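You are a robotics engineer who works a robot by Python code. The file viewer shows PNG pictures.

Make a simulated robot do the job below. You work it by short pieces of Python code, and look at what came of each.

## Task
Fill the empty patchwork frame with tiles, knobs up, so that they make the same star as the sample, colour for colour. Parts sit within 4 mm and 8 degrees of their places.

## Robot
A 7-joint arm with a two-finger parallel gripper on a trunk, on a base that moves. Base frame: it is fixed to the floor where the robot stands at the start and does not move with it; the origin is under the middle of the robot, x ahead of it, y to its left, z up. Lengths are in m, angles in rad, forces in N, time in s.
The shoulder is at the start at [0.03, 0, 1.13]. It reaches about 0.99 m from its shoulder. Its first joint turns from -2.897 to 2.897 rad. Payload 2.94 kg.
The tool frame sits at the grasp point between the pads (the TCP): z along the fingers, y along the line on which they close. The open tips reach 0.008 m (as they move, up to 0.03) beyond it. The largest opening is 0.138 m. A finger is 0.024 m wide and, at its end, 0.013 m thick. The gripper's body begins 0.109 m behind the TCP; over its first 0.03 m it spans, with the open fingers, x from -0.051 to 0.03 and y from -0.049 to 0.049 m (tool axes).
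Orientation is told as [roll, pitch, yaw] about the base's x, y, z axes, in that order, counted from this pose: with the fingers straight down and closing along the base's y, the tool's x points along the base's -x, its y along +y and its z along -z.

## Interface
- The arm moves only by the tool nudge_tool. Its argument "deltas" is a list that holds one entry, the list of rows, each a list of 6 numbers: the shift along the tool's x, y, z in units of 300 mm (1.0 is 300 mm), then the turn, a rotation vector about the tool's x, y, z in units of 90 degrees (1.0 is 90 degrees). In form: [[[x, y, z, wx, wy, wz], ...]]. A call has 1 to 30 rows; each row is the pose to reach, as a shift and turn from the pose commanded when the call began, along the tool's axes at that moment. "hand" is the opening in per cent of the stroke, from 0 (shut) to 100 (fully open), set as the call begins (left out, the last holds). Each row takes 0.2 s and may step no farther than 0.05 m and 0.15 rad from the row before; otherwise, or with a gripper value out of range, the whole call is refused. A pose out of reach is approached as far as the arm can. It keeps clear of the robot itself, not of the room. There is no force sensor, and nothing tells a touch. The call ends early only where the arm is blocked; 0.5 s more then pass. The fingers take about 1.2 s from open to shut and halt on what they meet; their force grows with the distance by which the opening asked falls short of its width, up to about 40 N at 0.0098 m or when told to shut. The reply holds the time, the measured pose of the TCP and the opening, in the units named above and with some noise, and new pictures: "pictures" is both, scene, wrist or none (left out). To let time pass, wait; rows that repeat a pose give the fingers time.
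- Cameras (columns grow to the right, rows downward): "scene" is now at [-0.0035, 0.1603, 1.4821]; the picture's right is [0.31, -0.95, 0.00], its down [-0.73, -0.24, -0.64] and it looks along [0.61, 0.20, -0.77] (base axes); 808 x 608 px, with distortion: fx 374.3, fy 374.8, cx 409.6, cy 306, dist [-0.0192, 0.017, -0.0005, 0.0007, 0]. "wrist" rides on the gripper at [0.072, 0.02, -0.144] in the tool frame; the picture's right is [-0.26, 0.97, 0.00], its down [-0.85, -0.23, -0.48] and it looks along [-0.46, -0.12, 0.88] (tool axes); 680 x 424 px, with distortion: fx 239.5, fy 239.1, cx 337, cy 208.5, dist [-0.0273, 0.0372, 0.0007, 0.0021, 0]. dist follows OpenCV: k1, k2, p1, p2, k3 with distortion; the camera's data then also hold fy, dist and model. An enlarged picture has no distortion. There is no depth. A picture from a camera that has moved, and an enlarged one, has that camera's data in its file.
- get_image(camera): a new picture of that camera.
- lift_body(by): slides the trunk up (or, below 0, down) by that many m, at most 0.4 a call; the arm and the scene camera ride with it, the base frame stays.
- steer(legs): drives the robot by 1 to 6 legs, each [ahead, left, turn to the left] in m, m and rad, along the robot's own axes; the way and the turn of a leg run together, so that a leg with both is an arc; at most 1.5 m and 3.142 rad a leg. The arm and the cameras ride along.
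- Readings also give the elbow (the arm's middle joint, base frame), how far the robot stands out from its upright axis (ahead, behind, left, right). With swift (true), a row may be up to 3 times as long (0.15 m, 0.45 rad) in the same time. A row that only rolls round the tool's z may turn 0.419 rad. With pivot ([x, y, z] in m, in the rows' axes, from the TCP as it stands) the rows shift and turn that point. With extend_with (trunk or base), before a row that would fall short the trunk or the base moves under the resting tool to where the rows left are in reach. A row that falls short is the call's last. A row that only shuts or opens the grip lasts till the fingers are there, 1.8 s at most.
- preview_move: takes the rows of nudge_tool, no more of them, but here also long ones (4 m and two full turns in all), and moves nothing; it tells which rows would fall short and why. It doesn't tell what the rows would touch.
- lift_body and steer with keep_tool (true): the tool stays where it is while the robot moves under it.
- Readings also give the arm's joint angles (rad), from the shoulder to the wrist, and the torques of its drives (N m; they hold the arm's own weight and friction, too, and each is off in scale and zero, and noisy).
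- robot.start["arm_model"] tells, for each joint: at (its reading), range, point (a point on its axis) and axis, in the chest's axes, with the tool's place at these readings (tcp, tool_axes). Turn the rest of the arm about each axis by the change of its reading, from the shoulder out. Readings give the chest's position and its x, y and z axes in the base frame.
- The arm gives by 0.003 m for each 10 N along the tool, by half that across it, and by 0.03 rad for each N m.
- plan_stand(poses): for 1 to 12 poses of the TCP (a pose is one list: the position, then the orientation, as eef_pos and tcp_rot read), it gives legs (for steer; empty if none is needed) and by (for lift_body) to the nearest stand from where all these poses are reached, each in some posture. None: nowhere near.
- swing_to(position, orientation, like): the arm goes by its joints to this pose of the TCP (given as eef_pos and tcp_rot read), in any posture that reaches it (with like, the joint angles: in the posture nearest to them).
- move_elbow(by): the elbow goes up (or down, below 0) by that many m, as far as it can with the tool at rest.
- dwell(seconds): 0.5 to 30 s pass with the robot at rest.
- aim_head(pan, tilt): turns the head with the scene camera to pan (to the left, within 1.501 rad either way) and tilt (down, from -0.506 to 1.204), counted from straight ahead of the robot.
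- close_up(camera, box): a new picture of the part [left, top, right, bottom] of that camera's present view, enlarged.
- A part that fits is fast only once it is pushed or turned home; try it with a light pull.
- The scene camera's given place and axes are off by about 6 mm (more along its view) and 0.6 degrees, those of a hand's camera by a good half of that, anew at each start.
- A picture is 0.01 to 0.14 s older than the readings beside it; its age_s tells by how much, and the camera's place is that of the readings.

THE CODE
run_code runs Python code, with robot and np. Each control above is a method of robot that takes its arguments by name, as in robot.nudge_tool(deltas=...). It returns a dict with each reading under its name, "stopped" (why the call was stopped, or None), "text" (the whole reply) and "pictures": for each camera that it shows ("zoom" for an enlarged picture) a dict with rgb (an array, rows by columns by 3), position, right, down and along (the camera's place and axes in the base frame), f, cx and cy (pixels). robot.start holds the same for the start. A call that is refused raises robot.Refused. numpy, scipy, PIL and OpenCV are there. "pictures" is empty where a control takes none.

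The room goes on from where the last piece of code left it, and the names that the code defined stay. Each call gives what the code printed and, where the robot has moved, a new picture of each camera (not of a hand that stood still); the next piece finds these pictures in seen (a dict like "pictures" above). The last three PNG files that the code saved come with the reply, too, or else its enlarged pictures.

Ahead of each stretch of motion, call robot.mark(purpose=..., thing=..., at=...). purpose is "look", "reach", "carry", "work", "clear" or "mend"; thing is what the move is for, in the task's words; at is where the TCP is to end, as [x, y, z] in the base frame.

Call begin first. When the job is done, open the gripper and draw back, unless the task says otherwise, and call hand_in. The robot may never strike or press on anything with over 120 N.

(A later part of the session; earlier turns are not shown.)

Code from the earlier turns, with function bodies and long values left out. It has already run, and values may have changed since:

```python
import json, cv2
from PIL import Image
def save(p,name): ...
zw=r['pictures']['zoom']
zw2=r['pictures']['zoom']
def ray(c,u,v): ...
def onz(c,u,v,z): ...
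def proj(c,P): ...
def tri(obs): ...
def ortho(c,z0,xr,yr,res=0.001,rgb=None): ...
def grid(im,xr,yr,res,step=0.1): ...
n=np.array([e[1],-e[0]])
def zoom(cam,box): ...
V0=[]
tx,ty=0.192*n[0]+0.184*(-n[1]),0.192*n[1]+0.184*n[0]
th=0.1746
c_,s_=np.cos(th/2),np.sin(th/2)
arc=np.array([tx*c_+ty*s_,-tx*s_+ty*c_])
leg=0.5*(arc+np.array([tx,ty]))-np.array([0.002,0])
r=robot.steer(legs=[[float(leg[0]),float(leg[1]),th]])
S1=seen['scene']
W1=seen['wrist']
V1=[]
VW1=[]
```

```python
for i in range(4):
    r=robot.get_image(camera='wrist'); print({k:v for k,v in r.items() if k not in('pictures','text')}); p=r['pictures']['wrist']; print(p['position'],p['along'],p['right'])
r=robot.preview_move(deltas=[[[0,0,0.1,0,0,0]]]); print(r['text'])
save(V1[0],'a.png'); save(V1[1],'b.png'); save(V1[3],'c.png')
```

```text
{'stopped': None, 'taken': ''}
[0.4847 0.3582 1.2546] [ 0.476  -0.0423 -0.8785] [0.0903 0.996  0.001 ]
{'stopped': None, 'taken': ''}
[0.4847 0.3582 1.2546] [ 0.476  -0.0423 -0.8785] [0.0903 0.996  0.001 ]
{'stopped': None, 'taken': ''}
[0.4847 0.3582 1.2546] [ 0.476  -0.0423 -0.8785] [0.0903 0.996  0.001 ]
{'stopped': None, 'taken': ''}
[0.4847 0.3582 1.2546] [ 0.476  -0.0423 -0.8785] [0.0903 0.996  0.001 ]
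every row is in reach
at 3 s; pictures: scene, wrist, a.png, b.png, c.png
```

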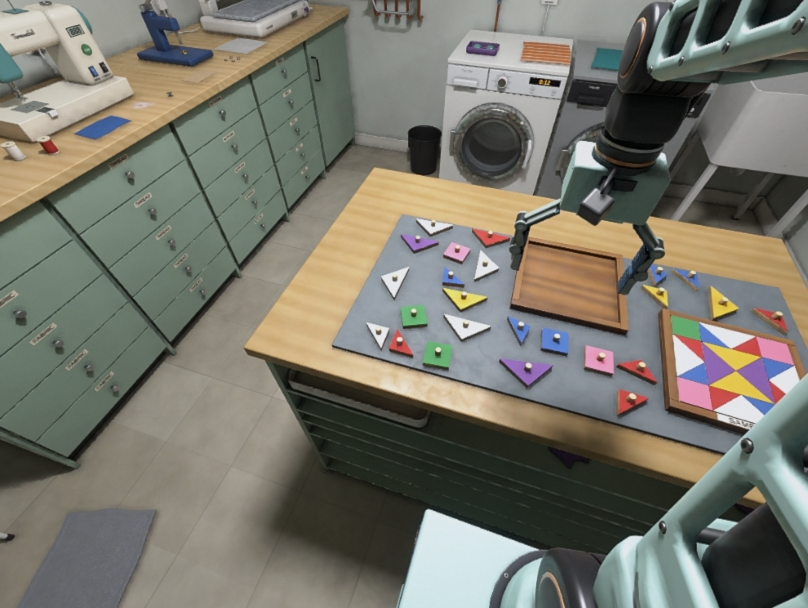

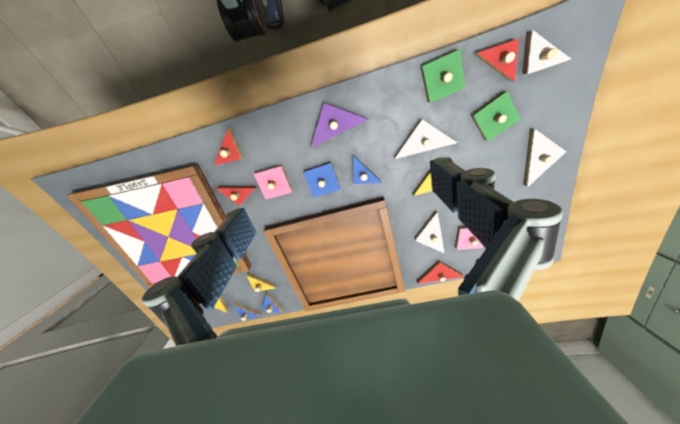

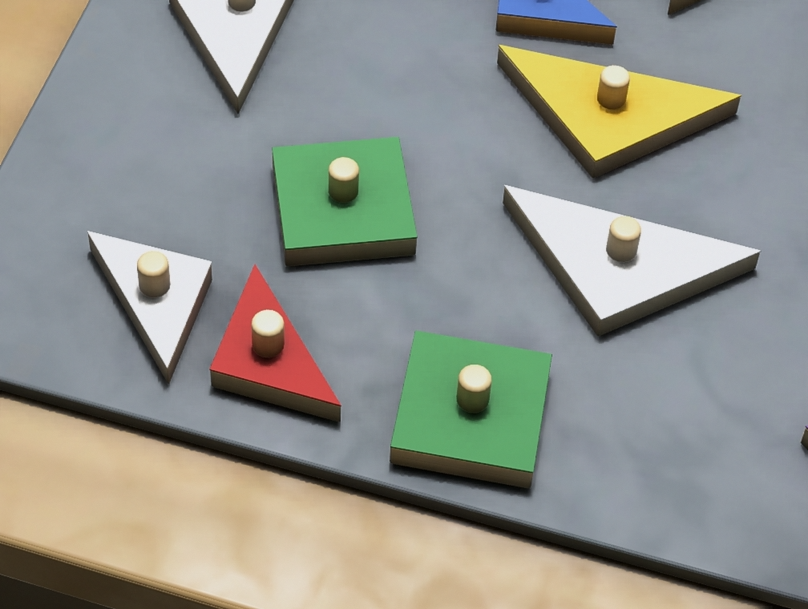

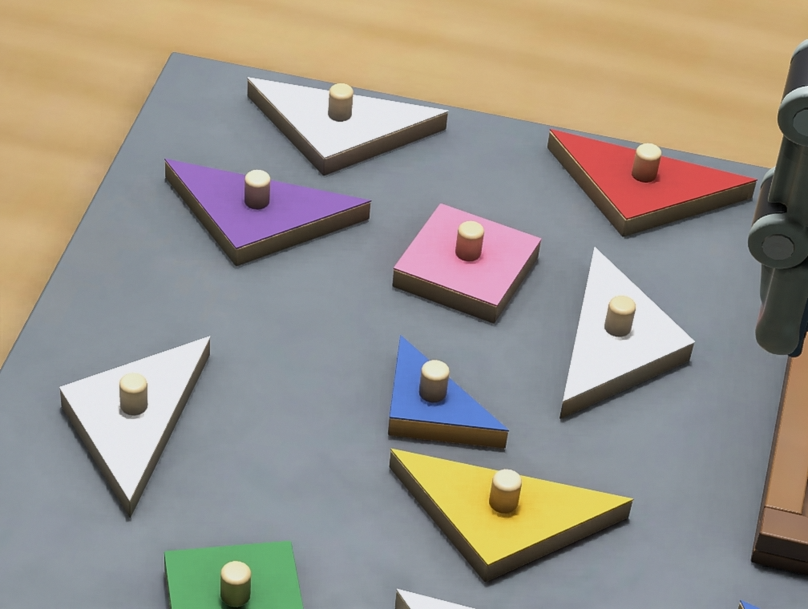

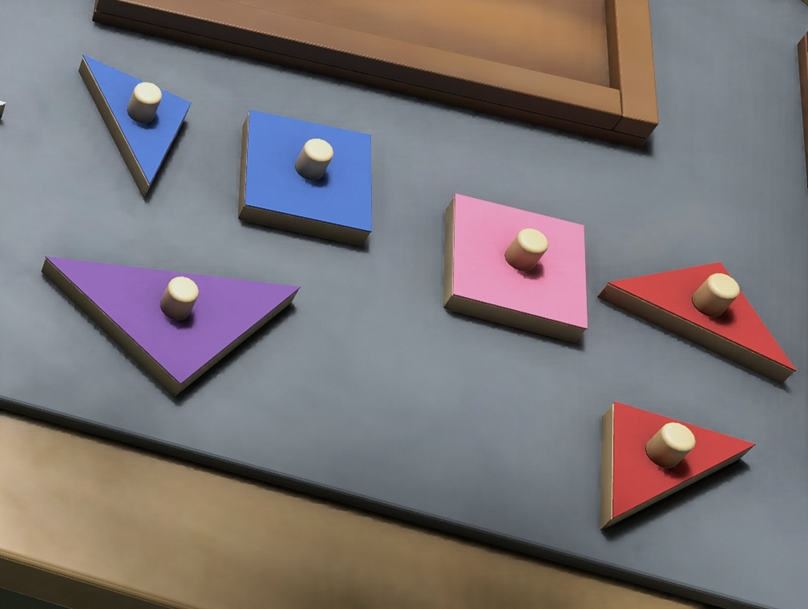

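```python
from scipy.optimize import least_squares
from scipy.spatial.transform import Rotation as Rot
from scipy.ndimage import map_coordinates
init={
'Ws':(0,'s',[(211,262),(89,232),(168,369)]),'R1':(0,'s',[(211,370),(256,265),(340,404)]),
'G1':(0,'q',[(273,148),(399,138),(416,237),(285,250)]),'G2':(0,'q',[(415,332),(551,354),(533,472),(391,449)]),
'Y1':(0,'l',[(594,160),(499,46),(740,96)]),'W1':(0,'l',[(601,320),(505,186),(759,251)]),
'W2':(1,'l',[(323,158),(248,78),(447,112)]),'P1':(1,'l',[(236,248),(165,160),(370,202)]),
'K1':(1,'q',[(440,205),(540,239),(497,305),(394,270)]),'RL':(1,'l',[(625,218),(549,129),(756,180)]),
'W3':(1,'l',[(693,342),(595,248),(562,402)]),'B1':(1,'s',[(389,417),(402,337),(507,430)]),'W4':(1,'l',[(61,388),(209,338),(128,501)]),
'B2':(3,'s',[(190,102),(84,55),(150,184)]),'BQ':(3,'q',[(250,111),(372,135),(371,231),(244,204)]),
'K2':(3,'q',[(457,194),(584,225),(587,328),(453,293)]),'P2':(3,'l',[(181,382),(47,257),(299,288)]),
'R2':(3,'s',[(722,262),(608,282),(795,370)]),'R3':(3,'s',[(615,402),(754,444),(612,517)]),
'B3':(4,'s',[(183,117),(100,62),(127,158)]),'B4':(4,'s',[(323,112),(210,88),(334,183)]),
'Ys':(4,'s',[(179,193),(65,165),(185,268)]),'Y2':(4,'l',[(521,278),(390,170),(401,322)]),'R4':(4,'s',[(724,303),(592,275),(750,389)])}
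# first: height from a few corner matches
m=[((181,382),(198,414)),((47,257),(66,322)),((299,288),(321,317)),((615,402),(622,376)),((754,444),(752,394)),((457,194),(480,217)),((587,328),(600,318))]
for a,b in m:
    P,e=tri([(V1[3],*a),(V0[3],*b)]); print(P.round(4),np.round(e,4))
```

```text
[0.5074 0.3422 0.8623] [0.0008 0.0008]
[0.536  0.4069 0.8633] [0.0007 0.0007]
[0.5712 0.3124 0.862 ] [0.001 0.001]
[0.5777 0.1925 0.8623] [0.0007 0.0007]
[0.5847 0.1431 0.8617] [0.0007 0.0007]
[0.646  0.266  0.8633] [0.0004 0.0004]
[0.6069 0.2071 0.8612] [0.0004 0.0004]
at 3 s; pictures: none, as the robot has not moved
```

```python
ZT=0.862
SZ={'q':0.051,'s':0.050,'l':0.072}
def shape(kind,sz=None):
    L=(sz or SZ)[kind]
    if kind=='q': h=L/2; return np.array([[h,h],[-h,h],[-h,-h],[h,-h]])
    h=L/np.sqrt(2); return np.array([[2*h/3,0],[-h/3,h],[-h/3,-h]])
def R2(t): return np.array([[np.cos(t),-np.sin(t)],[np.sin(t),np.cos(t)]])
def verts(kind,pose,z,sz=None):
    v=shape(kind,sz)@R2(pose[2]).T+np.array(pose[:2]); return np.c_[v,np.full(len(v),z)]
T={}
for k,(vi,kind,px) in init.items():
    px=np.array(px,float); P=onz(V1[vi],px[:,0],px[:,1],ZT)[:,:2]; c=P.mean(0); d=P[0]-c
    th=np.arctan2(d[1],d[0])-(np.pi/4 if kind=='q' else 0)
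    T[k]=dict(kind=kind,pose=np.array([c[0],c[1],th]),col=k[0])
    print(k,c.round(4),round(np.degrees(th),1),np.round(np.linalg.norm(P-np.roll(P,-1,0),axis=1)*1000,1), V1[vi]['rgb'][int((px[0,1]*0.7+px[:,1].mean()*0.3)),int((px[0,0]*0.7+px[:,0].mean()*0.3))])
px=np.array([(181,60),(655,153),(677,506),(129,378)],float); P=onz(V1[2],px[:,0],px[:,1],ZT+0.006)[:,:2]; print(P,np.linalg.norm(P-np.roll(P,-1,0),axis=1))
save(VW1[0],'a.png'); save(VW1[2],'b.png'); save(VW1[1],'c.png')
```

```text
Ws [0.4787 0.6454] -32.8 [49.8 71.4 50.6] [231 232 236]
R1 [0.4756 0.5948] 145.9 [50.1 69.9 49.4] [206  78  75]
G1 [0.5524 0.604 ] 34.2 [50.8 50.1 50.8 51.1] [100 174 113]
G2 [0.4893 0.5179] 16.8 [50.8 50.8 50.8 51.2] [ 99 170 111]
Y1 [0.6464 0.5303] -168.4 [ 70.4 100.8  71.1] [230 213  97]
W1 [0.5771 0.4967] -169.9 [ 71.6 100.8  71.1] [229 232 235]
W2 [0.8409 0.6987] -167.3 [ 71.  100.6  71. ] [229 230 234]
P1 [0.7646 0.7045] -169.2 [ 70.8 101.   70.5] [157 114 195]
K1 [0.7784 0.6032] -0.2 [50.2 49.8 50.1 50.7] [230 164 199]
RL [0.8685 0.5523] -173.8 [ 70.9 101.1  70.8] [215  83  79]
W3 [0.7646 0.5257] -76.2 [ 70.7 100.9  71.3] [229 230 234]
B1 [0.6898 0.5811] 153.4 [49.  69.2 49.8] [ 93 132 211]
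W4 [0.6228 0.69  ] 98.4 [ 70.4 100.4  71.2] [229 231 235]
B2 [0.6252 0.3959] -47.8 [49.4 71.1 50.2] [ 92 129 207]
BQ [0.6299 0.3239] 13.6 [51.2 50.5 51.2 50.1] [ 92 131 212]
K2 [0.6263 0.2369] 10.0 [50.3 50.7 50.9 50.3] [230 155 190]
P2 [0.5376 0.3542] -159.3 [ 71.1 100.4  70. ] [143 104 180]
R2 [0.64   0.1669] -6.9 [50.7 70.8 49.7] [245 215 173]
R3 [0.5628 0.1744] 52.2 [49.5 70.4 49.8] [199  74  72]
B3 [0.9304 0.1596] -71.9 [45.8 67.7 47.7] [ 80 113 187]
B4 [0.9539 0.0936] -37.1 [50.6 70.4 50.4] [83 68 48]
Ys [0.8634 0.1511] -38.3 [49.8 70.1 49.1] [195 166  77]
Y2 [0.8958 0.0298] -86.0 [ 71.  101.1  71.9] [220 182  55]
R4 [ 0.9044 -0.0681] -37.4 [52.  70.4 50.9] [214 189 144]
[[0.89493369 0.45912721]
 [0.93285842 0.25402426]
 [0.72975382 0.21524015]
 [0.69347135 0.42041778]] [0.20857974 0.20677449 0.20836093 0.2051475 ]
at 3 s; pictures: a.png, b.png, c.png
```

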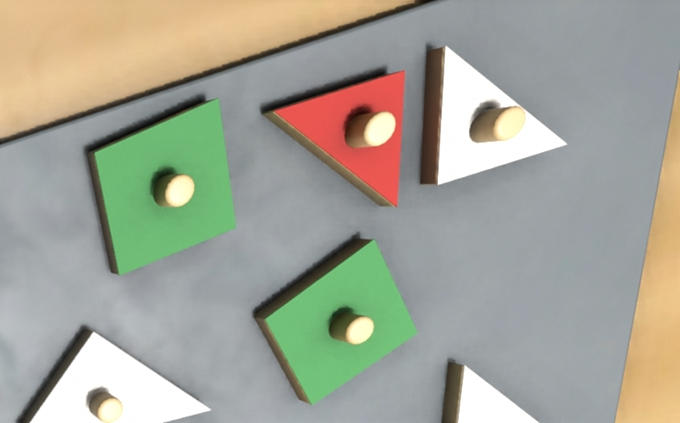

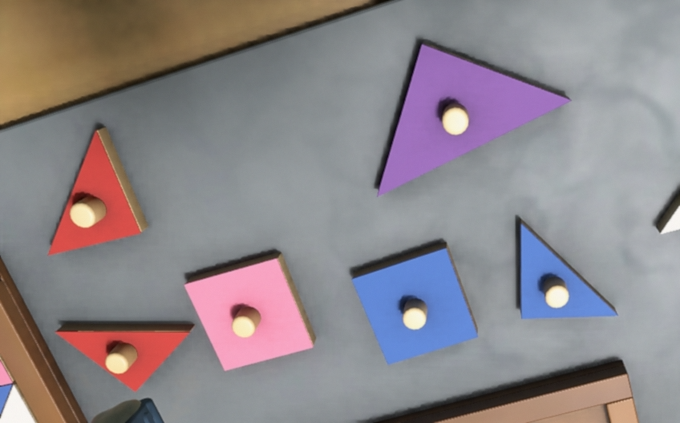

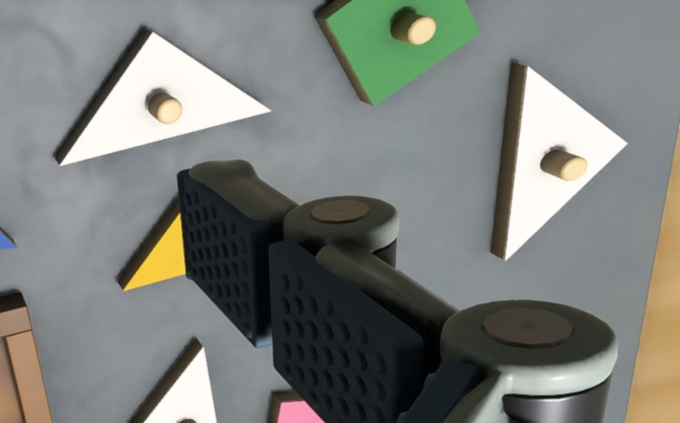

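```python
def colmask(rgb,col):
    hsv=cv2.cvtColor(cv2.GaussianBlur(rgb,(0,0),1.0),cv2.COLOR_RGB2HSV_FULL).astype(float); H=hsv[...,0]*360/256; S=hsv[...,1]/255; V=hsv[...,2]/255
    def hd(h0): return np.abs((H-h0+180)%360-180)
    return {'R':(hd(0)<12)&(S>0.5)&(V>0.35),'K':(hd(332)<16)&(S>0.17)&(S<0.6)&(V>0.5),'P':(hd(275)<18)&(S>0.25)&(V>0.3),
     'B':(hd(220)<13)&(S>0.42)&(V>0.45),'G':(hd(130)<22)&(S>0.3)&(V>0.35),'Y':(hd(50)<8)&(S>0.5)&(V>0.55),'W':(S<0.1)&(V>0.78)}[col]
def coarse(view,px,col,rad=30):
    m=colmask(view['rgb'],col).astype(np.float32)*2-1
    Hh,Ww=m.shape; pad=rad+5
    x0,y0=np.floor(px.min(0)).astype(int)-4; x1,y1=np.ceil(px.max(0)).astype(int)+5
    if x1<20 or y1<20 or x0>Ww-20 or y0>Hh-20 or x1-x0>1500 or y1-y0>1500: return None
    t=np.zeros((y1-y0,x1-x0),np.uint8); cv2.fillPoly(t,[np.round((px-[x0,y0])*16).astype(np.int32)],1,shift=4)
    ring=cv2.dilate(t,np.ones((7,7),np.uint8))-t
    tt=t.astype(np.float32)-ring
    P=2000; big=cv2.copyMakeBorder(m,P,P,P,P,cv2.BORDER_CONSTANT,value=0)
    sub=big[y0+P-rad:y1+P+rad,x0+P-rad:x1+P+rad]
    c=cv2.matchTemplate(sub,tt,cv2.TM_CCORR); j,i=np.unravel_index(c.argmax(),c.shape)
    sh=np.array([i-rad,j-rad]); 
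    cover=((sub[j:j+t.shape[0],i:i+t.shape[1]]>0)&(t>0)).sum()/t.sum()
    return sh,cover
def edge_pts(view,px,col,srch=5,step=3,trim=0.08,mask=None,minc=25):
    """sub-pixel points on each edge of a tile's top face; returns a list per edge"""
    img=view['rgb'].astype(np.float32); Hh,Ww=img.shape[:2]
    if mask is None: mask=colmask(view['rgb'],col)
    cen=px.mean(0); out=[]
    s=np.arange(-srch-6,srch+6.01,0.25)
    for i in range(len(px)):
        a,b=px[i],px[(i+1)%len(px)]; L=np.linalg.norm(b-a); t=(b-a)/L; nn=np.array([t[1],-t[0]])
        if nn@(a-cen)<0: nn=-nn
        pts=[]
        for d in np.arange(max(trim*L,6),L-max(trim*L,6),step):
            p=a+t*d; q=p+s[:,None]*nn
            if q[:,0].min()<1 or q[:,1].min()<1 or q[:,0].max()>Ww-2 or q[:,1].max()>Hh-2: continue
            mk=mask[np.round(q[:,1]).astype(int),np.round(q[:,0]).astype(int)]
            tr=np.where(mk[:-1]&~mk[1:])[0]; tr=tr[np.abs(s[tr])<=srch]
            if len(tr)==0: continue
            k=tr[np.argmin(np.abs(s[tr]))]
            pr=np.stack([sum(map_coordinates(img[...,c],[q[:,1]+o*t[1],q[:,0]+o*t[0]],order=1) for o in(-1,0,1))/3 for c in range(3)],-1)
            ins=pr[max(k-18,0):k-9].mean(0); ou=pr[k+8:k+13].mean(0)
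            if not mk[max(k-16,0):k].all(): continue
            dv=ou-ins
            if np.linalg.norm(dv)<minc: continue
            f=(pr-ins)@dv/(dv@dv)
            j=np.where((f[k-9:k+10]<0.5)&(f[k-8:k+11]>=0.5))[0]
            if len(j)==0: continue
            j=j[0]+k-9; ss=s[j]+0.25*(0.5-f[j])/(f[j+1]-f[j]); pts.append(p+ss*nn)
        pts=np.array(pts).reshape(-1,2)
        if len(pts)>=5:
            u=(pts-a)@t; w=(pts-a)@nn; best=None; rng=np.random.default_rng(0)
            for _ in range(60):
                i1,i2=rng.choice(len(u),2,replace=False)
                if abs(u[i1]-u[i2])<0.15*(u.max()-u.min()): continue
                sl=(w[i2]-w[i1])/(u[i2]-u[i1])
                if abs(sl)>0.12: continue
                ok=np.abs(w-w[i1]-sl*(u-u[i1]))<0.6
                if best is None or ok.sum()>best.sum(): best=ok
            pts=pts[best] if best is not None and best.sum()>=5 else pts[:0]
        else: pts=pts[:0]
        out.append(pts)
    return out
def infront(view,P): return ((P-np.array(view['position']))@np.array(view['along'])>0.03).all()
OBS=[]  # (view, group, tile, edge, points)
views=[(v,'s0') for v in V0]+[(v,'s1') for v in V1]+[(v,'w1') for v in VW1]+[(zw,'w0'),(zw2,'w0')]
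import time; t0=time.time()
for vi,(v,g) in enumerate(views):
    s_=''
    for k,t in T.items():
        P=verts(t['kind'],t['pose'],ZT); px=proj(v,P); c=coarse(v,px,t['col'],rad=22)
        if c is None or c[1]<0.55: continue
        E=edge_pts(v,px+c[0],t['col'])
        for i,p in enumerate(E):
            if len(p): OBS.append((v,g,k,i,p))
        s_+=f" {k}{tuple(int(x) for x in c[0])}{[len(p) for p in E]}"
    print(vi,g,s_)
print(time.time()-t0)
```

```text
0 s0  Ws(1, -6)[24, 36, 28] R1(1, -4)[35, 37, 28] G1(2, -5)[23, 36, 22, 31] G2(2, -5)[28, 37, 28, 36] Y1(1, -4)[44, 54, 32] W1(3, -5)[47, 57, 37] W4(2, -6)[31, 40, 16]
1 s0  G1(2, -5)[23, 36, 22, 30] Y1(2, -4)[44, 55, 34] W1(4, -5)[47, 56, 37] W2(2, -5)[37, 46, 27] P1(2, -4)[40, 48, 28] K1(2, -4)[21, 28, 21, 23] RL(4, -2)[38, 48, 17] W3(3, -5)[32, 38, 39] B1(1, -5)[31, 24, 20] W4(2, -6)[31, 47, 37] B2(2, -4)[22, 31, 25]
2 s0  RL(2, -2)[38, 34, 0] B2(2, -4)[22, 33, 26] BQ(2, -4)[24, 36, 24, 34] K2(1, -3)[25, 12, 25, 35] R2(2, -1)[25, 32, 23]
3 s0  B2(2, -3)[22, 33, 26] BQ(2, -3)[24, 36, 24, 34] K2(1, -3)[25, 37, 25, 35] P2(3, -4)[45, 62, 46] R2(3, -1)[25, 51, 28] R3(2, -2)[28, 43, 27]
4 s0  R2(3, -1)[24, 49, 28] B3(1, -3)[17, 26, 21] Y2(3, -1)[27, 27, 36]
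5 s0 
6 s1  Ws(-1, -2)[33, 44, 32] R1(-1, 1)[38, 43, 32] G1(-1, -1)[27, 38, 29, 36] G2(0, -1)[34, 41, 34, 39] Y1(-1, -1)[46, 60, 43] W1(0, -2)[49, 68, 47]
7 s1  Y1(-1, -1)[46, 60, 43] W2(-1, -2)[38, 50, 32] P1(1, -1)[41, 50, 33] K1(0, -1)[23, 31, 23, 31] RL(0, 0)[39, 52, 34] W3(1, -2)[39, 45, 41] B1(-1, -2)[34, 30, 24] W4(0, -2)[38, 52, 45]
8 s1  B2(0, -1)[28, 46, 28]
9 s1  B2(0, 0)[23, 41, 26] BQ(-1, -1)[27, 37, 28, 35] K2(0, 0)[22, 39, 30, 38] P2(0, -1)[44, 67, 52] R2(0, 1)[33, 58, 29] R3(0, 0)[33, 45, 35]
10 s1  R2(0, 0)[17, 21, 20] B3(-2, -3)[18, 23, 21] B4(0, -1)[23, 44, 20] Ys(-1, 0)[23, 45, 22] Y2(-1, 0)[40, 44, 36] R4(0, 2)[28, 55, 26]
11 s1  Y2(0, -1)[10, 21, 33] R4(-1, 1)[26, 48, 22]
12 w1  Ws(-16, 18)[38, 39, 40] R1(-17, 17)[39, 44, 39] G1(-13, 17)[30, 39, 28, 37] G2(-16, 20)[38, 39, 36, 36] W1(-12, 19)[30, 0, 40]
13 w1  G1(-13, 17)[8, 0, 28, 37] W1(-12, 18)[47, 62, 40] W4(-10, 17)[35, 57, 49]
14 w1  B2(-12, 17)[28, 38, 27] BQ(-10, 18)[27, 29, 27, 27] K2(-9, 19)[28, 28, 28, 26] P2(-12, 20)[46, 62, 45] R2(-7, 18)[23, 39, 23] R3(-8, 21)[32, 36, 27]
15 w1  B3(-3, 18)[5, 23, 13] Ys(-4, 16)[15, 27, 16]
16 w1  K2(-8, 17)[0, 25, 25, 14] R2(-6, 16)[21, 34, 20] Ys(-3, 15)[0, 24, 13]
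17 w1  B3(-5, 22)[18, 33, 17] B4(-5, 22)[19, 39, 19] Ys(-6, 22)[21, 43, 24]
18 w0  R2(-10, 11)[13, 28, 15] R3(-11, 12)[19, 29, 17]
19 w0  G2(-10, 9)[17, 24, 15, 22] Y1(-6, 6)[24, 27, 14] W1(-7, 8)[27, 31, 18] K1(-4, 7)[8, 14, 9, 12] RL(-5, 7)[17, 21, 11] W3(-5, 8)[14, 15, 21] P2(-8, 8)[24, 30, 21] R2(-6, 6)[8, 19, 10] R3(-8, 7)[11, 20, 8]
65.93847346305847
at 3 s; pictures: none, as the robot has not moved
```

```python
def compress(p):
    c=p.mean(0); u,s,vt=np.linalg.svd(p-c,full_matrices=False); t=vt[0]; sd=s[0]/np.sqrt(len(p))
    return np.array([c-t*sd,c+t*sd]),len(p)
def corr_cam(v,m,gp=None):
    """m: mount error [rx,ry,rz,tx,ty,tz] in camera axes; gp: pose noise, the same form"""
    A=np.array([v['right'],v['down'],v['along']]).T; U,_,Vt=np.linalg.svd(A); A=U@Vt
    mm=np.array(m,float)+(0 if gp is None else gp)
    A2=A@Rot.from_rotvec(mm[:3]).as_matrix(); o=dict(v); o['right'],o['down'],o['along']=A2.T; o['position']=np.array(v['position'])+A@mm[3:]
    return o
names=list(T); groups=['s0','s1','w0','w1']
OB=[(v,g,k,i)+compress(p) for v,g,k,i,p in OBS if len(p)>=10]
def unpack(x):
    d=dict(ms=x[0:6],mw=x[6:12],zt=x[12],sz=dict(q=x[13],s=x[14],l=x[15]),bias=x[16:18])
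    d['g']={g:x[18+6*i:24+6*i] for i,g in enumerate(groups)}; o=18+6*len(groups)
    d['t']={k:x[o+3*i:o+3+3*i] for i,k in enumerate(names)}; return d
def res(x):
    d=unpack(x); cams={}; r=[]; VV={k:verts(T[k]['kind'],d['t'][k],d['zt'],d['sz']) for k in names}; cache={}
    for v,g,k,i,p,N in OB:
        if id(v) not in cams: cams[id(v)]=corr_cam(v,d['ms'] if g[0]=='s' else d['mw'],d['g'][g])
        key=(id(v),k)
        if key not in cache: cache[key]=proj(cams[id(v)],VV[k])
        px=cache[key]; a,b=px[i],px[(i+1)%len(px)]; t=b-a; nn=np.array([t[1],-t[0]])/np.hypot(*t)
        if nn@(a-px.mean(0))<0: nn=-nn
        r.append(((p-a)@nn-d['bias'][0 if g[0]=='s' else 1])/0.3)
    r=list(np.concatenate(r))
    r+=list(d['ms']/np.array([.007]*3+[.004,.004,.007]))+list(d['mw']/np.array([.004]*3+[.0025,.0025,.004]))+list(d['bias']/0.3)
    for g in groups: r+=list(d['g'][g]/np.array([.001]*3+[.0007]*3))
    return np.array(r)
x0=np.r_[np.zeros(12),ZT,0.0505,0.0498,0.0711,0,0,np.zeros(6*len(groups)),np.concatenate([T[k]['pose'] for k in names])]
t0=time.time()
sol=least_squares(res,x0,loss='soft_l1',x_scale=0.001,max_nfev=12); d=unpack(sol.x); print(time.time()-t0)
print('rms',np.sqrt(np.mean(sol.fun**2))*0.3, np.median(np.abs(sol.fun))*0.3)
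for k in ('ms','mw','zt','sz','bias','g'): print(k,d[k] if isinstance(d[k],dict) else np.round(d[k],4))
cov=np.linalg.inv(sol.jac.T@sol.jac); print(np.sqrt(np.diag(cov))[:18].round(4))
for k in names: print(k,d['t'][k][:2].round(4),np.degrees(d['t'][k][2]).round(1))
```

```text
20.081077814102173
rms 2.9908610865377727 0.6991409575816339
ms [-0.0002  0.     -0.0006 -0.0001  0.0001 -0.    ]
mw [ 0.0013  0.0008 -0.0001  0.0013 -0.0026 -0.0007]
zt 0.8627
sz {'q': np.float64(0.05094325768277986), 's': np.float64(0.05008417091714911), 'l': np.float64(0.0714660828099436)}
bias [0. 0.]
g {'s0': array([-2.55086493e-04, -2.11354759e-04, -2.86584209e-04, -2.41790272e-04,
        3.10315400e-04,  9.00166075e-06]), 's1': array([ 8.30116953e-05,  2.43192874e-04, -2.69386240e-04,  1.87373699e-04,
       -1.99681593e-04, -5.18726901e-05]), 'w0': array([ 0.0002308 ,  0.00014345, -0.0001676 ,  0.00021091, -0.00046046,
       -0.00016052]), 'w1': array([ 1.10671240e-03,  6.18867659e-04,  9.51044904e-05,  1.03880231e-03,
       -2.14626980e-03, -5.13107514e-04])}
[0.0017 0.0021 0.0023 0.0027 0.0029 0.0034 0.0032 0.0024 0.0026 0.0026
 0.0033 0.0036 0.0038 0.0003 0.0003 0.0005 0.1769 0.1845]
Ws [0.4789 0.6455] -32.8
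R1 [0.4756 0.5948] 145.9
G1 [0.5526 0.6038] 34.2
G2 [0.4897 0.5179] 16.8
Y1 [0.6465 0.5302] -168.4
W1 [0.5772 0.4965] -169.9
W2 [0.841  0.6987] -167.3
P1 [0.7647 0.7044] -169.2
K1 [0.7786 0.6031] -0.2
RL [0.8686 0.5522] -173.8
W3 [0.7647 0.5256] -76.2
B1 [0.6899 0.5811] 153.4
W4 [0.623 0.69 ] 98.4
B2 [0.6253 0.3958] -47.8
BQ [0.63   0.3238] 13.6
K2 [0.6263 0.2369] 10.0
P2 [0.5377 0.3541] -159.3
R2 [0.6402 0.1667] -6.9
R3 [0.5629 0.1742] 52.2
B3 [0.9305 0.1599] -71.9
B4 [0.9539 0.0935] -37.1
Ys [0.8635 0.151 ] -38.3
Y2 [0.8958 0.0296] -86.0
R4 [ 0.9043 -0.068 ] -37.4
at 3 s; pictures: none, as the robot has not moved
```

```python
def gn(fun,x0,it=6,robust=2.0,eps=1e-6,verbose=False):
    x=np.array(x0,float)
    for n_ in range(it):
        r=fun(x); J=np.empty((len(r),len(x)))
        for j in range(len(x)):
            y=x.copy(); y[j]+=eps; J[:,j]=(fun(y)-r)/eps
        w=np.ones(len(r)) if (n_==0 or not robust) else 1/np.sqrt(1+(r/robust)**2)
        H=(J*w[:,None]**2).T@J; dx=-np.linalg.solve(H+1e-9*np.eye(len(x)),(J*w[:,None]**2).T@r); x+=dx
        if verbose: print(n_,np.sqrt(np.mean(r**2)),np.abs(dx).max())
    return x,np.linalg.inv(H+1e-9*np.eye(len(x))),fun(x)
x,cov,r=gn(res,sol.x,it=5,verbose=True); d=unpack(x)
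print('rms px',np.sqrt(np.mean(r**2))*0.3, np.median(np.abs(r))*0.3)
for k in ('ms','mw','zt','sz','bias'): print(k,d[k] if isinstance(d[k],dict) else np.round(d[k],4))
for g in groups: print(g,d['g'][g].round(4))
print(np.sqrt(np.diag(cov))[:18].round(4))
for k in names: print(k,d['t'][k][:2].round(4),np.degrees(d['t'][k][2]).round(1))
```

```text
0 9.969536955125909 0.10487715757071951
1 0.7011683808088522 0.021723938611126956
2 0.6535170486077749 0.0070790092732153755
3 0.6571741484560958 0.003939677056264305
4 0.6606405124999538 0.00240356490238863
rms px 0.1990678230473686 0.10970276226910965
ms [ 0.0056  0.0017 -0.0062  0.0065  0.0036 -0.002 ]
mw [ 0.0019 -0.006  -0.0008  0.0017  0.0002 -0.0013]
zt 0.8622
sz {'q': np.float64(0.05134559296346646), 's': np.float64(0.05091168264606487), 'l': np.float64(0.07262613157166864)}
bias [-0.0253  0.0713]
s0 [ 0.      0.0002 -0.0002  0.0002  0.0002  0.0001]
s1 [ 0.0001 -0.0001  0.     -0.0001 -0.0001 -0.0001]
w0 [-0.0015  0.0001 -0.0006  0.0002  0.0001 -0.0009]
w1 [ 0.0037 -0.0004  0.0005 -0.0001 -0.0001  0.0008]
[0.0008 0.0016 0.0019 0.0022 0.0022 0.0032 0.0012 0.0013 0.002  0.0023
 0.0022 0.0035 0.0037 0.0002 0.0002 0.0002 0.0633 0.0545]
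Ws [0.483  0.6395] -33.3
R1 [0.4798 0.5884] 145.5
G1 [0.5576 0.5981] 34.9
G2 [0.4945 0.5114] 16.7
Y1 [0.6531 0.5244] -167.4
W1 [0.5831 0.4904] -170.0
W2 [0.8496 0.6952] -166.4
P1 [0.7722 0.7006] -168.7
K1 [0.7867 0.5988] -0.3
RL [0.8782 0.5476] -173.3
W3 [0.773  0.5205] -76.2
B1 [0.6967 0.5759] 154.7
W4 [0.6285 0.6849] 99.5
B2 [0.6319 0.3894] -48.3
BQ [0.6371 0.3171] 13.4
K2 [0.6336 0.2297] 10.6
P2 [0.5437 0.3473] -159.5
R2 [0.6479 0.1591] -5.5
R3 [0.57   0.1663] 52.8
B3 [0.9445 0.1536] -69.8
B4 [0.9674 0.0853] -37.5
Ys [0.8748 0.1437] -37.8
Y2 [0.909  0.0206] -85.7
R4 [ 0.9171 -0.0775] -36.5
at 3 s; pictures: none, as the robot has not moved
```

```python
MS=d['ms'].copy(); MW=d['mw'].copy(); ZT=d['zt']; SZ={k:float(v) for k,v in d['sz'].items()}; D0=d
for k in names: T[k]['pose']=d['t'][k].copy()
def CV(v,g): return corr_cam(v,MS if g[0]=='s' else MW,D0['g'][g])
def strip(img,a,b,hw,ds=0.25,dl=1.0):
    L=np.linalg.norm(b-a); t=(b-a)/L; nn=np.array([t[1],-t[0]])
    u=np.arange(0,L,dl); s=np.arange(-hw,hw+1e-6,ds)
    X=(a[0]+u[:,None]*t[0]+s[None]*nn[0]).astype(np.float32); Y=(a[1]+u[:,None]*t[1]+s[None]*nn[1]).astype(np.float32)
    ok=(X.min(1)>1)&(Y.min(1)>1)&(X.max(1)<img.shape[1]-2)&(Y.max(1)<img.shape[0]-2)
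    return cv2.remap(img,X,Y,cv2.INTER_LINEAR,borderMode=cv2.BORDER_REPLICATE),u,s,t,nn,ok
def clipseg(a,b,Ww,Hh,m=3):
    t0,t1=0.,1.; dd=b-a
    for p,q in((-dd[0],a[0]-m),(dd[0],Ww-1-m-a[0]),(-dd[1],a[1]-m),(dd[1],Hh-1-m-a[1])):
        if abs(p)<1e-9:
            if q<0: return None
        else:
            r_=q/p
            if p<0: t0=max(t0,r_)
            else: t1=min(t1,r_)
    return None if t1<=t0 else (a+dd*t0,a+dd*t1)
def grad_edge(view,a,b,srch=4,ming=3.0,sign=0,minlen=25):
    """strongest straight edge near a-b; sign: +1 brighter toward the normal (t.y,-t.x), -1 darker, 0 either"""
    img=view.setdefault('f32',view['rgb'].astype(np.float32))
    c=clipseg(np.array(a,float),np.array(b,float),img.shape[1],img.shape[0])
    if c is None or np.linalg.norm(c[1]-c[0])<minlen: return np.zeros((0,2))
    a,b=c; st,u,s,t,nn,ok=strip(img,a,b,srch+4)
    st=cv2.GaussianBlur(st,(0,0),sigmaX=2.0,sigmaY=2.0); g=np.gradient(st,axis=1)/0.25
    G=np.linalg.norm(g,axis=2)/np.sqrt(3)
    if sign: G=G*(np.sign(g.sum(2))==sign)
    G[~ok]=0; Gs=np.sqrt(G); best=(-1,)
    idx=np.arange(len(u)); w=(u-u.mean())/max(u[-1],1)*2; inner=np.where(np.abs(s)<=srch)[0]
    for sl in np.arange(-min(srch,3),min(srch,3)+.01,0.25):
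        sh=np.round(sl*w/0.25).astype(int); sc=Gs[idx[:,None],np.clip(inner[None]+sh[:,None],0,len(s)-1)].sum(0); j=sc.argmax()
        if sc[j]>best[0]: best=(sc[j],inner[j]+sh)
    pts=[]
    for i in range(1,len(u),3):
        j=best[1][i]
        if not ok[i] or j<7 or j>len(s)-8: continue
        k=j-5+G[i,j-5:j+6].argmax()
        if abs(k-j)==5 or G[i,k]<ming: continue
        den=G[i,k-1]-2*G[i,k]+G[i,k+1]; ss=s[k]+(0.25*0.5*(G[i,k-1]-G[i,k+1])/den if den<0 else 0); pts.append((u[i],ss))
    if len(pts)<6: return np.zeros((0,2))
    pts=np.array(pts); keep=np.ones(len(pts),bool)
    for th_ in(0.9,0.6,0.5):
        if keep.sum()<6: return np.zeros((0,2))
        co=np.polyfit(pts[keep,0],pts[keep,1],1); keep=np.abs(np.polyval(co,pts[:,0])-pts[:,1])<th_
    pts=pts[keep]
    return a+pts[:,:1]*t+pts[:,1:]*nn
# frame corners by hand in three views
fc={'s1':(V1[2],[(181,60),(655,153),(677,506),(129,378)]),'w1':(VW1[3],[(571,335),(271,393),(151,152),(506,65)])}
for i in range(4):
    P,e=tri([(CV(v,g),*px[i]) for g,(v,px) in fc.items()]); print(P.round(4),np.round(e,4))
# knob tops
for k,o in dict(P2=[(V1[3],'s1',182,289),(V0[3],'s0',194,325),(VW1[2],'w1',455,121)],K2=[(V1[3],'s1',532,240),(V0[3],'s0',543,241),(VW1[2],'w1',243,325)],B2=[(V1[3],'s1',146,93),(V0[3],'s0',167,158),(VW1[2],'w1',557,296)],R3=[(V1[3],'s1',677,436),(V0[3],'s0',668,389),(VW1[2],'w1',84,214)]).items():
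    P,e=tri([(CV(v,g),a,b) for v,g,a,b in o]); t=T[k]['pose']; print(k,P.round(4),np.round(e,4),'rel',((P[:2]-t[:2])@R2(t[2])).round(4),round(P[2]-ZT,4))
def crop(v,box,name,s=4):
    im=v['rgb'][box[1]:box[3],box[0]:box[2]]; Image.fromarray(cv2.resize(im,None,fx=s,fy=s,interpolation=cv2.INTER_CUBIC)).save(name)
crop(V1[3],(430,180,620,360),'a.png'); crop(V1[2],(580,110,760,250),'b.png',5); crop(V1[2],(580,440,760,600),'c.png',5)
```

```text
[0.9089 0.4553 0.8665] [0.0014 0.0014]
[0.9644 0.2445 0.8537] [0.0002 0.0002]
[0.7413 0.2075 0.8651] [0.0007 0.0007]
[0.6981 0.4144 0.8711] [0.0004 0.0004]
P2 [0.5441 0.3475 0.8754] [0.0002 0.0002 0.0001] rel [-0.0004 -0.    ] 0.0132
K2 [0.6332 0.2298 0.8761] [0.0003 0.0003 0.0004] rel [-0.0004  0.0002] 0.0139
B2 [0.6323 0.3899 0.8749] [0.0002 0.0001 0.0001] rel [-0.0001  0.0006] 0.0127
R3 [0.5702 0.1665 0.8755] [0.0002 0.0003 0.0005] rel [ 0.0003 -0.    ] 0.0133
at 3 s; pictures: a.png, b.png, c.png
```

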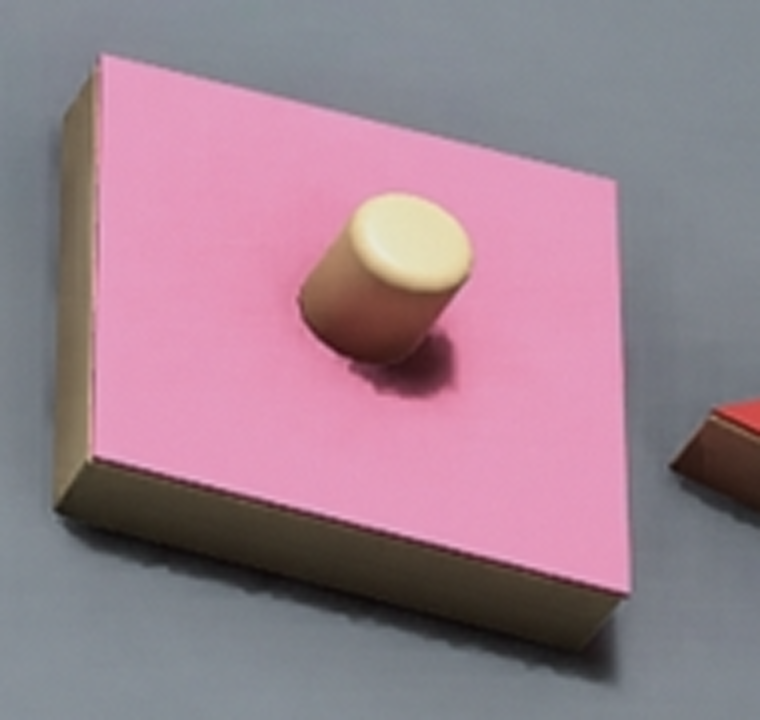

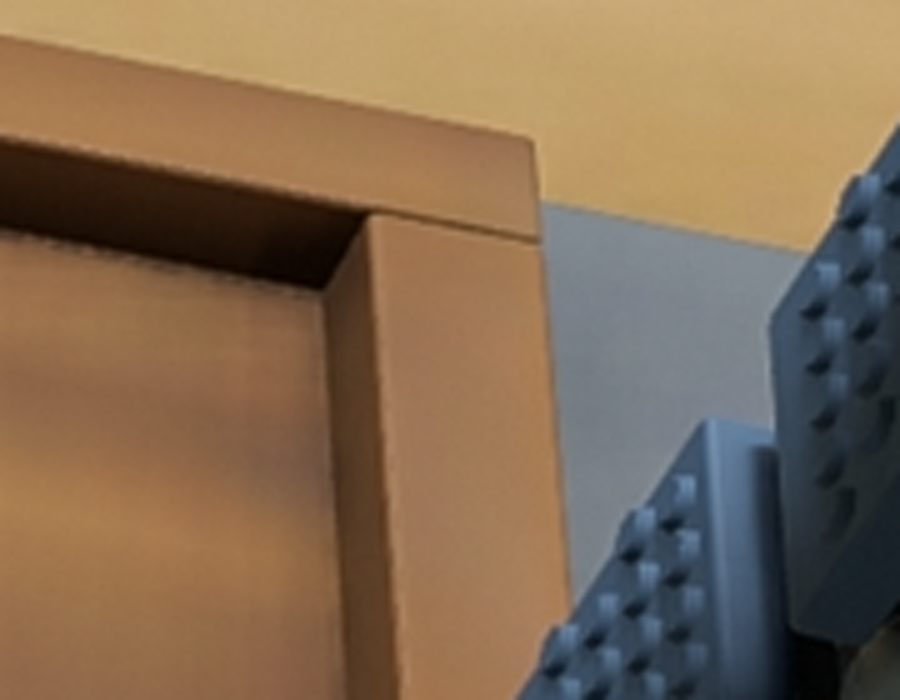

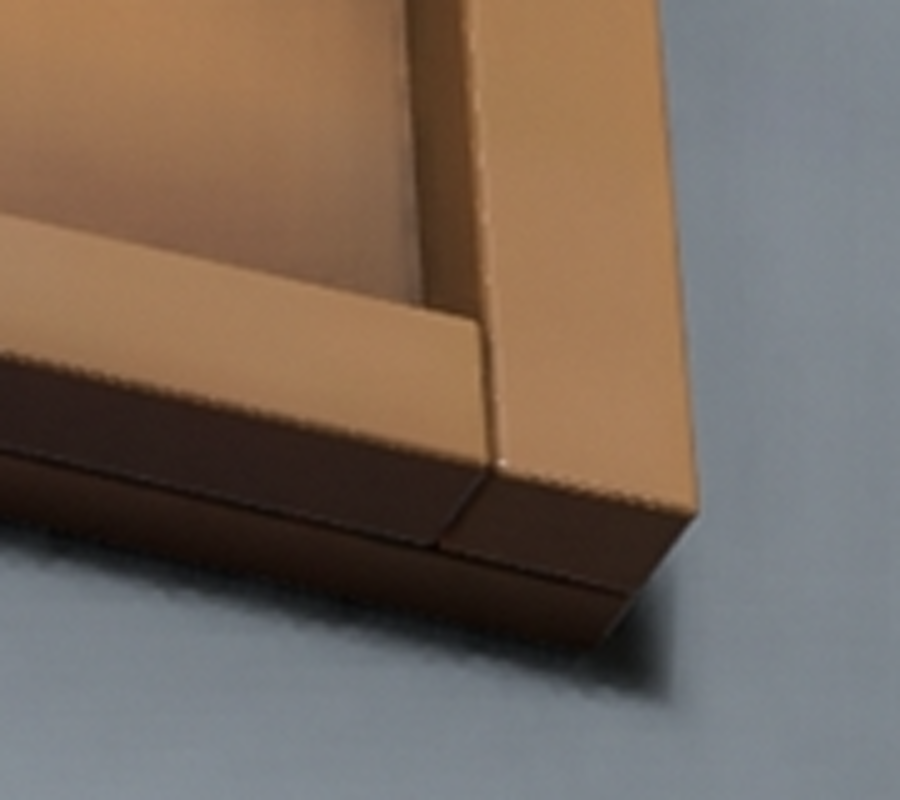

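```python
def frame_edges(F):
    cx,cy,th,H,w,zf,hw=F[:7]; E={}
    for i,nm in enumerate(['far','left','near','right']):
        Rr=R2(th+i*np.pi/2)
        for tag,h,z,l in(('it',H,zf,H-0.006),('ot',H+w,zf,H+w-0.006),('ib',H,zf-hw,H-0.015)):
            p=np.array([[h,-l],[h,l]])@Rr.T+[cx,cy]; E[nm+'_'+tag]=np.c_[p,[z,z]]
    return E
def visible_edges(F,campos):
    q=(np.array(campos[:2])-F[:2])@R2(F[2]); out=[]
    for i,nm in enumerate(['far','left','near','right']):
        dd=(q@R2(i*np.pi/2))[0]
        out+=[nm+'_it',nm+'_ot']
        if (F[3]-dd)/(campos[2]-F[5])>0.12: out.append(nm+'_ib')
    return out
c1=CV(V1[2],'s1'); px=np.array([(181,60),(655,153),(677,506),(129,378)],float)
for zf in(0.866,0.868):
    P=onz(c1,px[:,0],px[:,1],zf)[:,:2]; print(P.mean(0),np.linalg.norm(P-np.roll(P,-1,0),axis=1),np.degrees(np.arctan2(*(P[0]+P[1]-P[2]-P[3])[::-1])))
P=onz(c1,px[:,0],px[:,1],0.868)[:,:2]
F=np.array([*P.mean(0),np.arctan2(*(P[0]+P[1]-P[2]-P[3])[::-1]),0.1052,0.015,0.868,0.010])
fviews=[CV(V0[2],'s0'),CV(V1[2],'s1'),CV(VW1[3],'w1')]
def draw(view,segs,pts=(),s=1.5,name=None):
    im=cv2.resize(view['rgb'],None,fx=s,fy=s,interpolation=cv2.INTER_CUBIC)
    tr=lambda p:tuple(int(round(x)) for x in np.clip(((np.array(p)+0.5)*s-0.5)*16,-1e6,1e6))
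    for a,b in segs: cv2.line(im,tr(a),tr(b),(0,255,255),1,cv2.LINE_AA,4)
    for p in pts: cv2.circle(im,tr(p),16,(255,0,255),-1,cv2.LINE_AA,4)
    if name: Image.fromarray(im).save(name)
    return im
for it in range(3):
    FO=[]
    for v in fviews:
        E=frame_edges(F)
        for k in visible_edges(F,v['position']):
            a,b=proj(v,E[k]); p=grad_edge(v,a,b,srch=3.5 if it==0 else 2,ming=1.5)
            if len(p)>25: FO.append((v,k,p,compress(p)[0]))
    def fres(F):
        E=frame_edges(F); r=[]
        for v,k,p,q in FO:
            a,b=proj(v,E[k]); t=b-a; nn=np.array([t[1],-t[0]])/np.hypot(*t); r+=list((q-a)@nn/0.3)
        return np.array(r)
    F,cv_,r=gn(fres,F); print(F.round(5),np.degrees(F[2]),np.sqrt(np.diag(cv_)).round(5))
for (v,k,p,q),rr in zip(FO,r.reshape(-1,2)): print([id(x) for x in fviews].index(id(v)),k,len(p),(rr*0.3).round(2))
for v,nm in zip(fviews,'abc'):
    E=frame_edges(F); draw(v,[],np.concatenate([p for vv,k,p,q in FO if vv is v]),name=nm+'.png')
```

```text
[0.82484609 0.33063354] [0.211346   0.21081565 0.21062142 0.20892552] 10.94271034606364
[0.82253885 0.33076853] [0.21065933 0.2101307  0.2099371  0.20824672] 10.94271034606364
[0.82189 0.33127 0.1921  0.10507 0.01453 0.86881 0.01024] 11.006534098725185 [1.7e-04 3.0e-05 4.1e-04 5.0e-05 5.0e-05 1.5e-04 9.0e-05]
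[0.82184 0.33128 0.19194 0.10508 0.01451 0.86886 0.01025] 10.997145456181821 [1.7e-04 3.0e-05 4.0e-04 5.0e-05 5.0e-05 1.4e-04 9.0e-05]
[0.82184 0.33128 0.19194 0.10508 0.01451 0.86886 0.01025] 10.997111160769103 [1.7e-04 3.0e-05 4.0e-04 5.0e-05 5.0e-05 1.4e-04 9.0e-05]
0 far_it 133 [0.25 0.39]
0 far_ot 151 [-0.03 -0.19]
0 far_ib 120 [0.2  0.06]
0 left_it 86 [-0.   -0.05]
0 left_ot 72 [-0.07 -0.59]
0 left_ib 36 [-3.78 -0.34]
0 near_it 111 [-0.   -0.06]
0 near_ot 171 [0.14 0.29]
0 right_it 87 [0.07 0.13]
0 right_ot 99 [-0.11 -0.12]
0 right_ib 35 [-3.6  -0.47]
1 far_it 152 [0.13 0.24]
1 far_ot 168 [-0.04 -0.25]
1 far_ib 137 [ 0.07 -0.09]
1 left_it 99 [-0.39 -0.44]
1 left_ot 66 [-0.19  0.28]
1 near_it 150 [-0.49  0.04]
1 near_ot 198 [0.4  0.54]
1 right_it 87 [0.17 0.36]
1 right_ot 101 [-0.53 -0.55]
1 right_ib 101 [0.12 0.1 ]
2 far_it 96 [0.5  0.58]
2 far_ot 109 [0.21 0.02]
2 far_ib 86 [-0.   -0.15]
2 left_it 87 [0.29 0.07]
2 left_ot 98 [0.53 1.15]
2 near_it 116 [-0.69 -0.12]
2 near_ot 134 [0.56 0.43]
2 right_it 84 [0.08 0.24]
2 right_ot 97 [-0.23 -0.21]
2 right_ib 76 [-0.19 -0.1 ]
at 3 s; pictures: a.png, b.png, c.png
```

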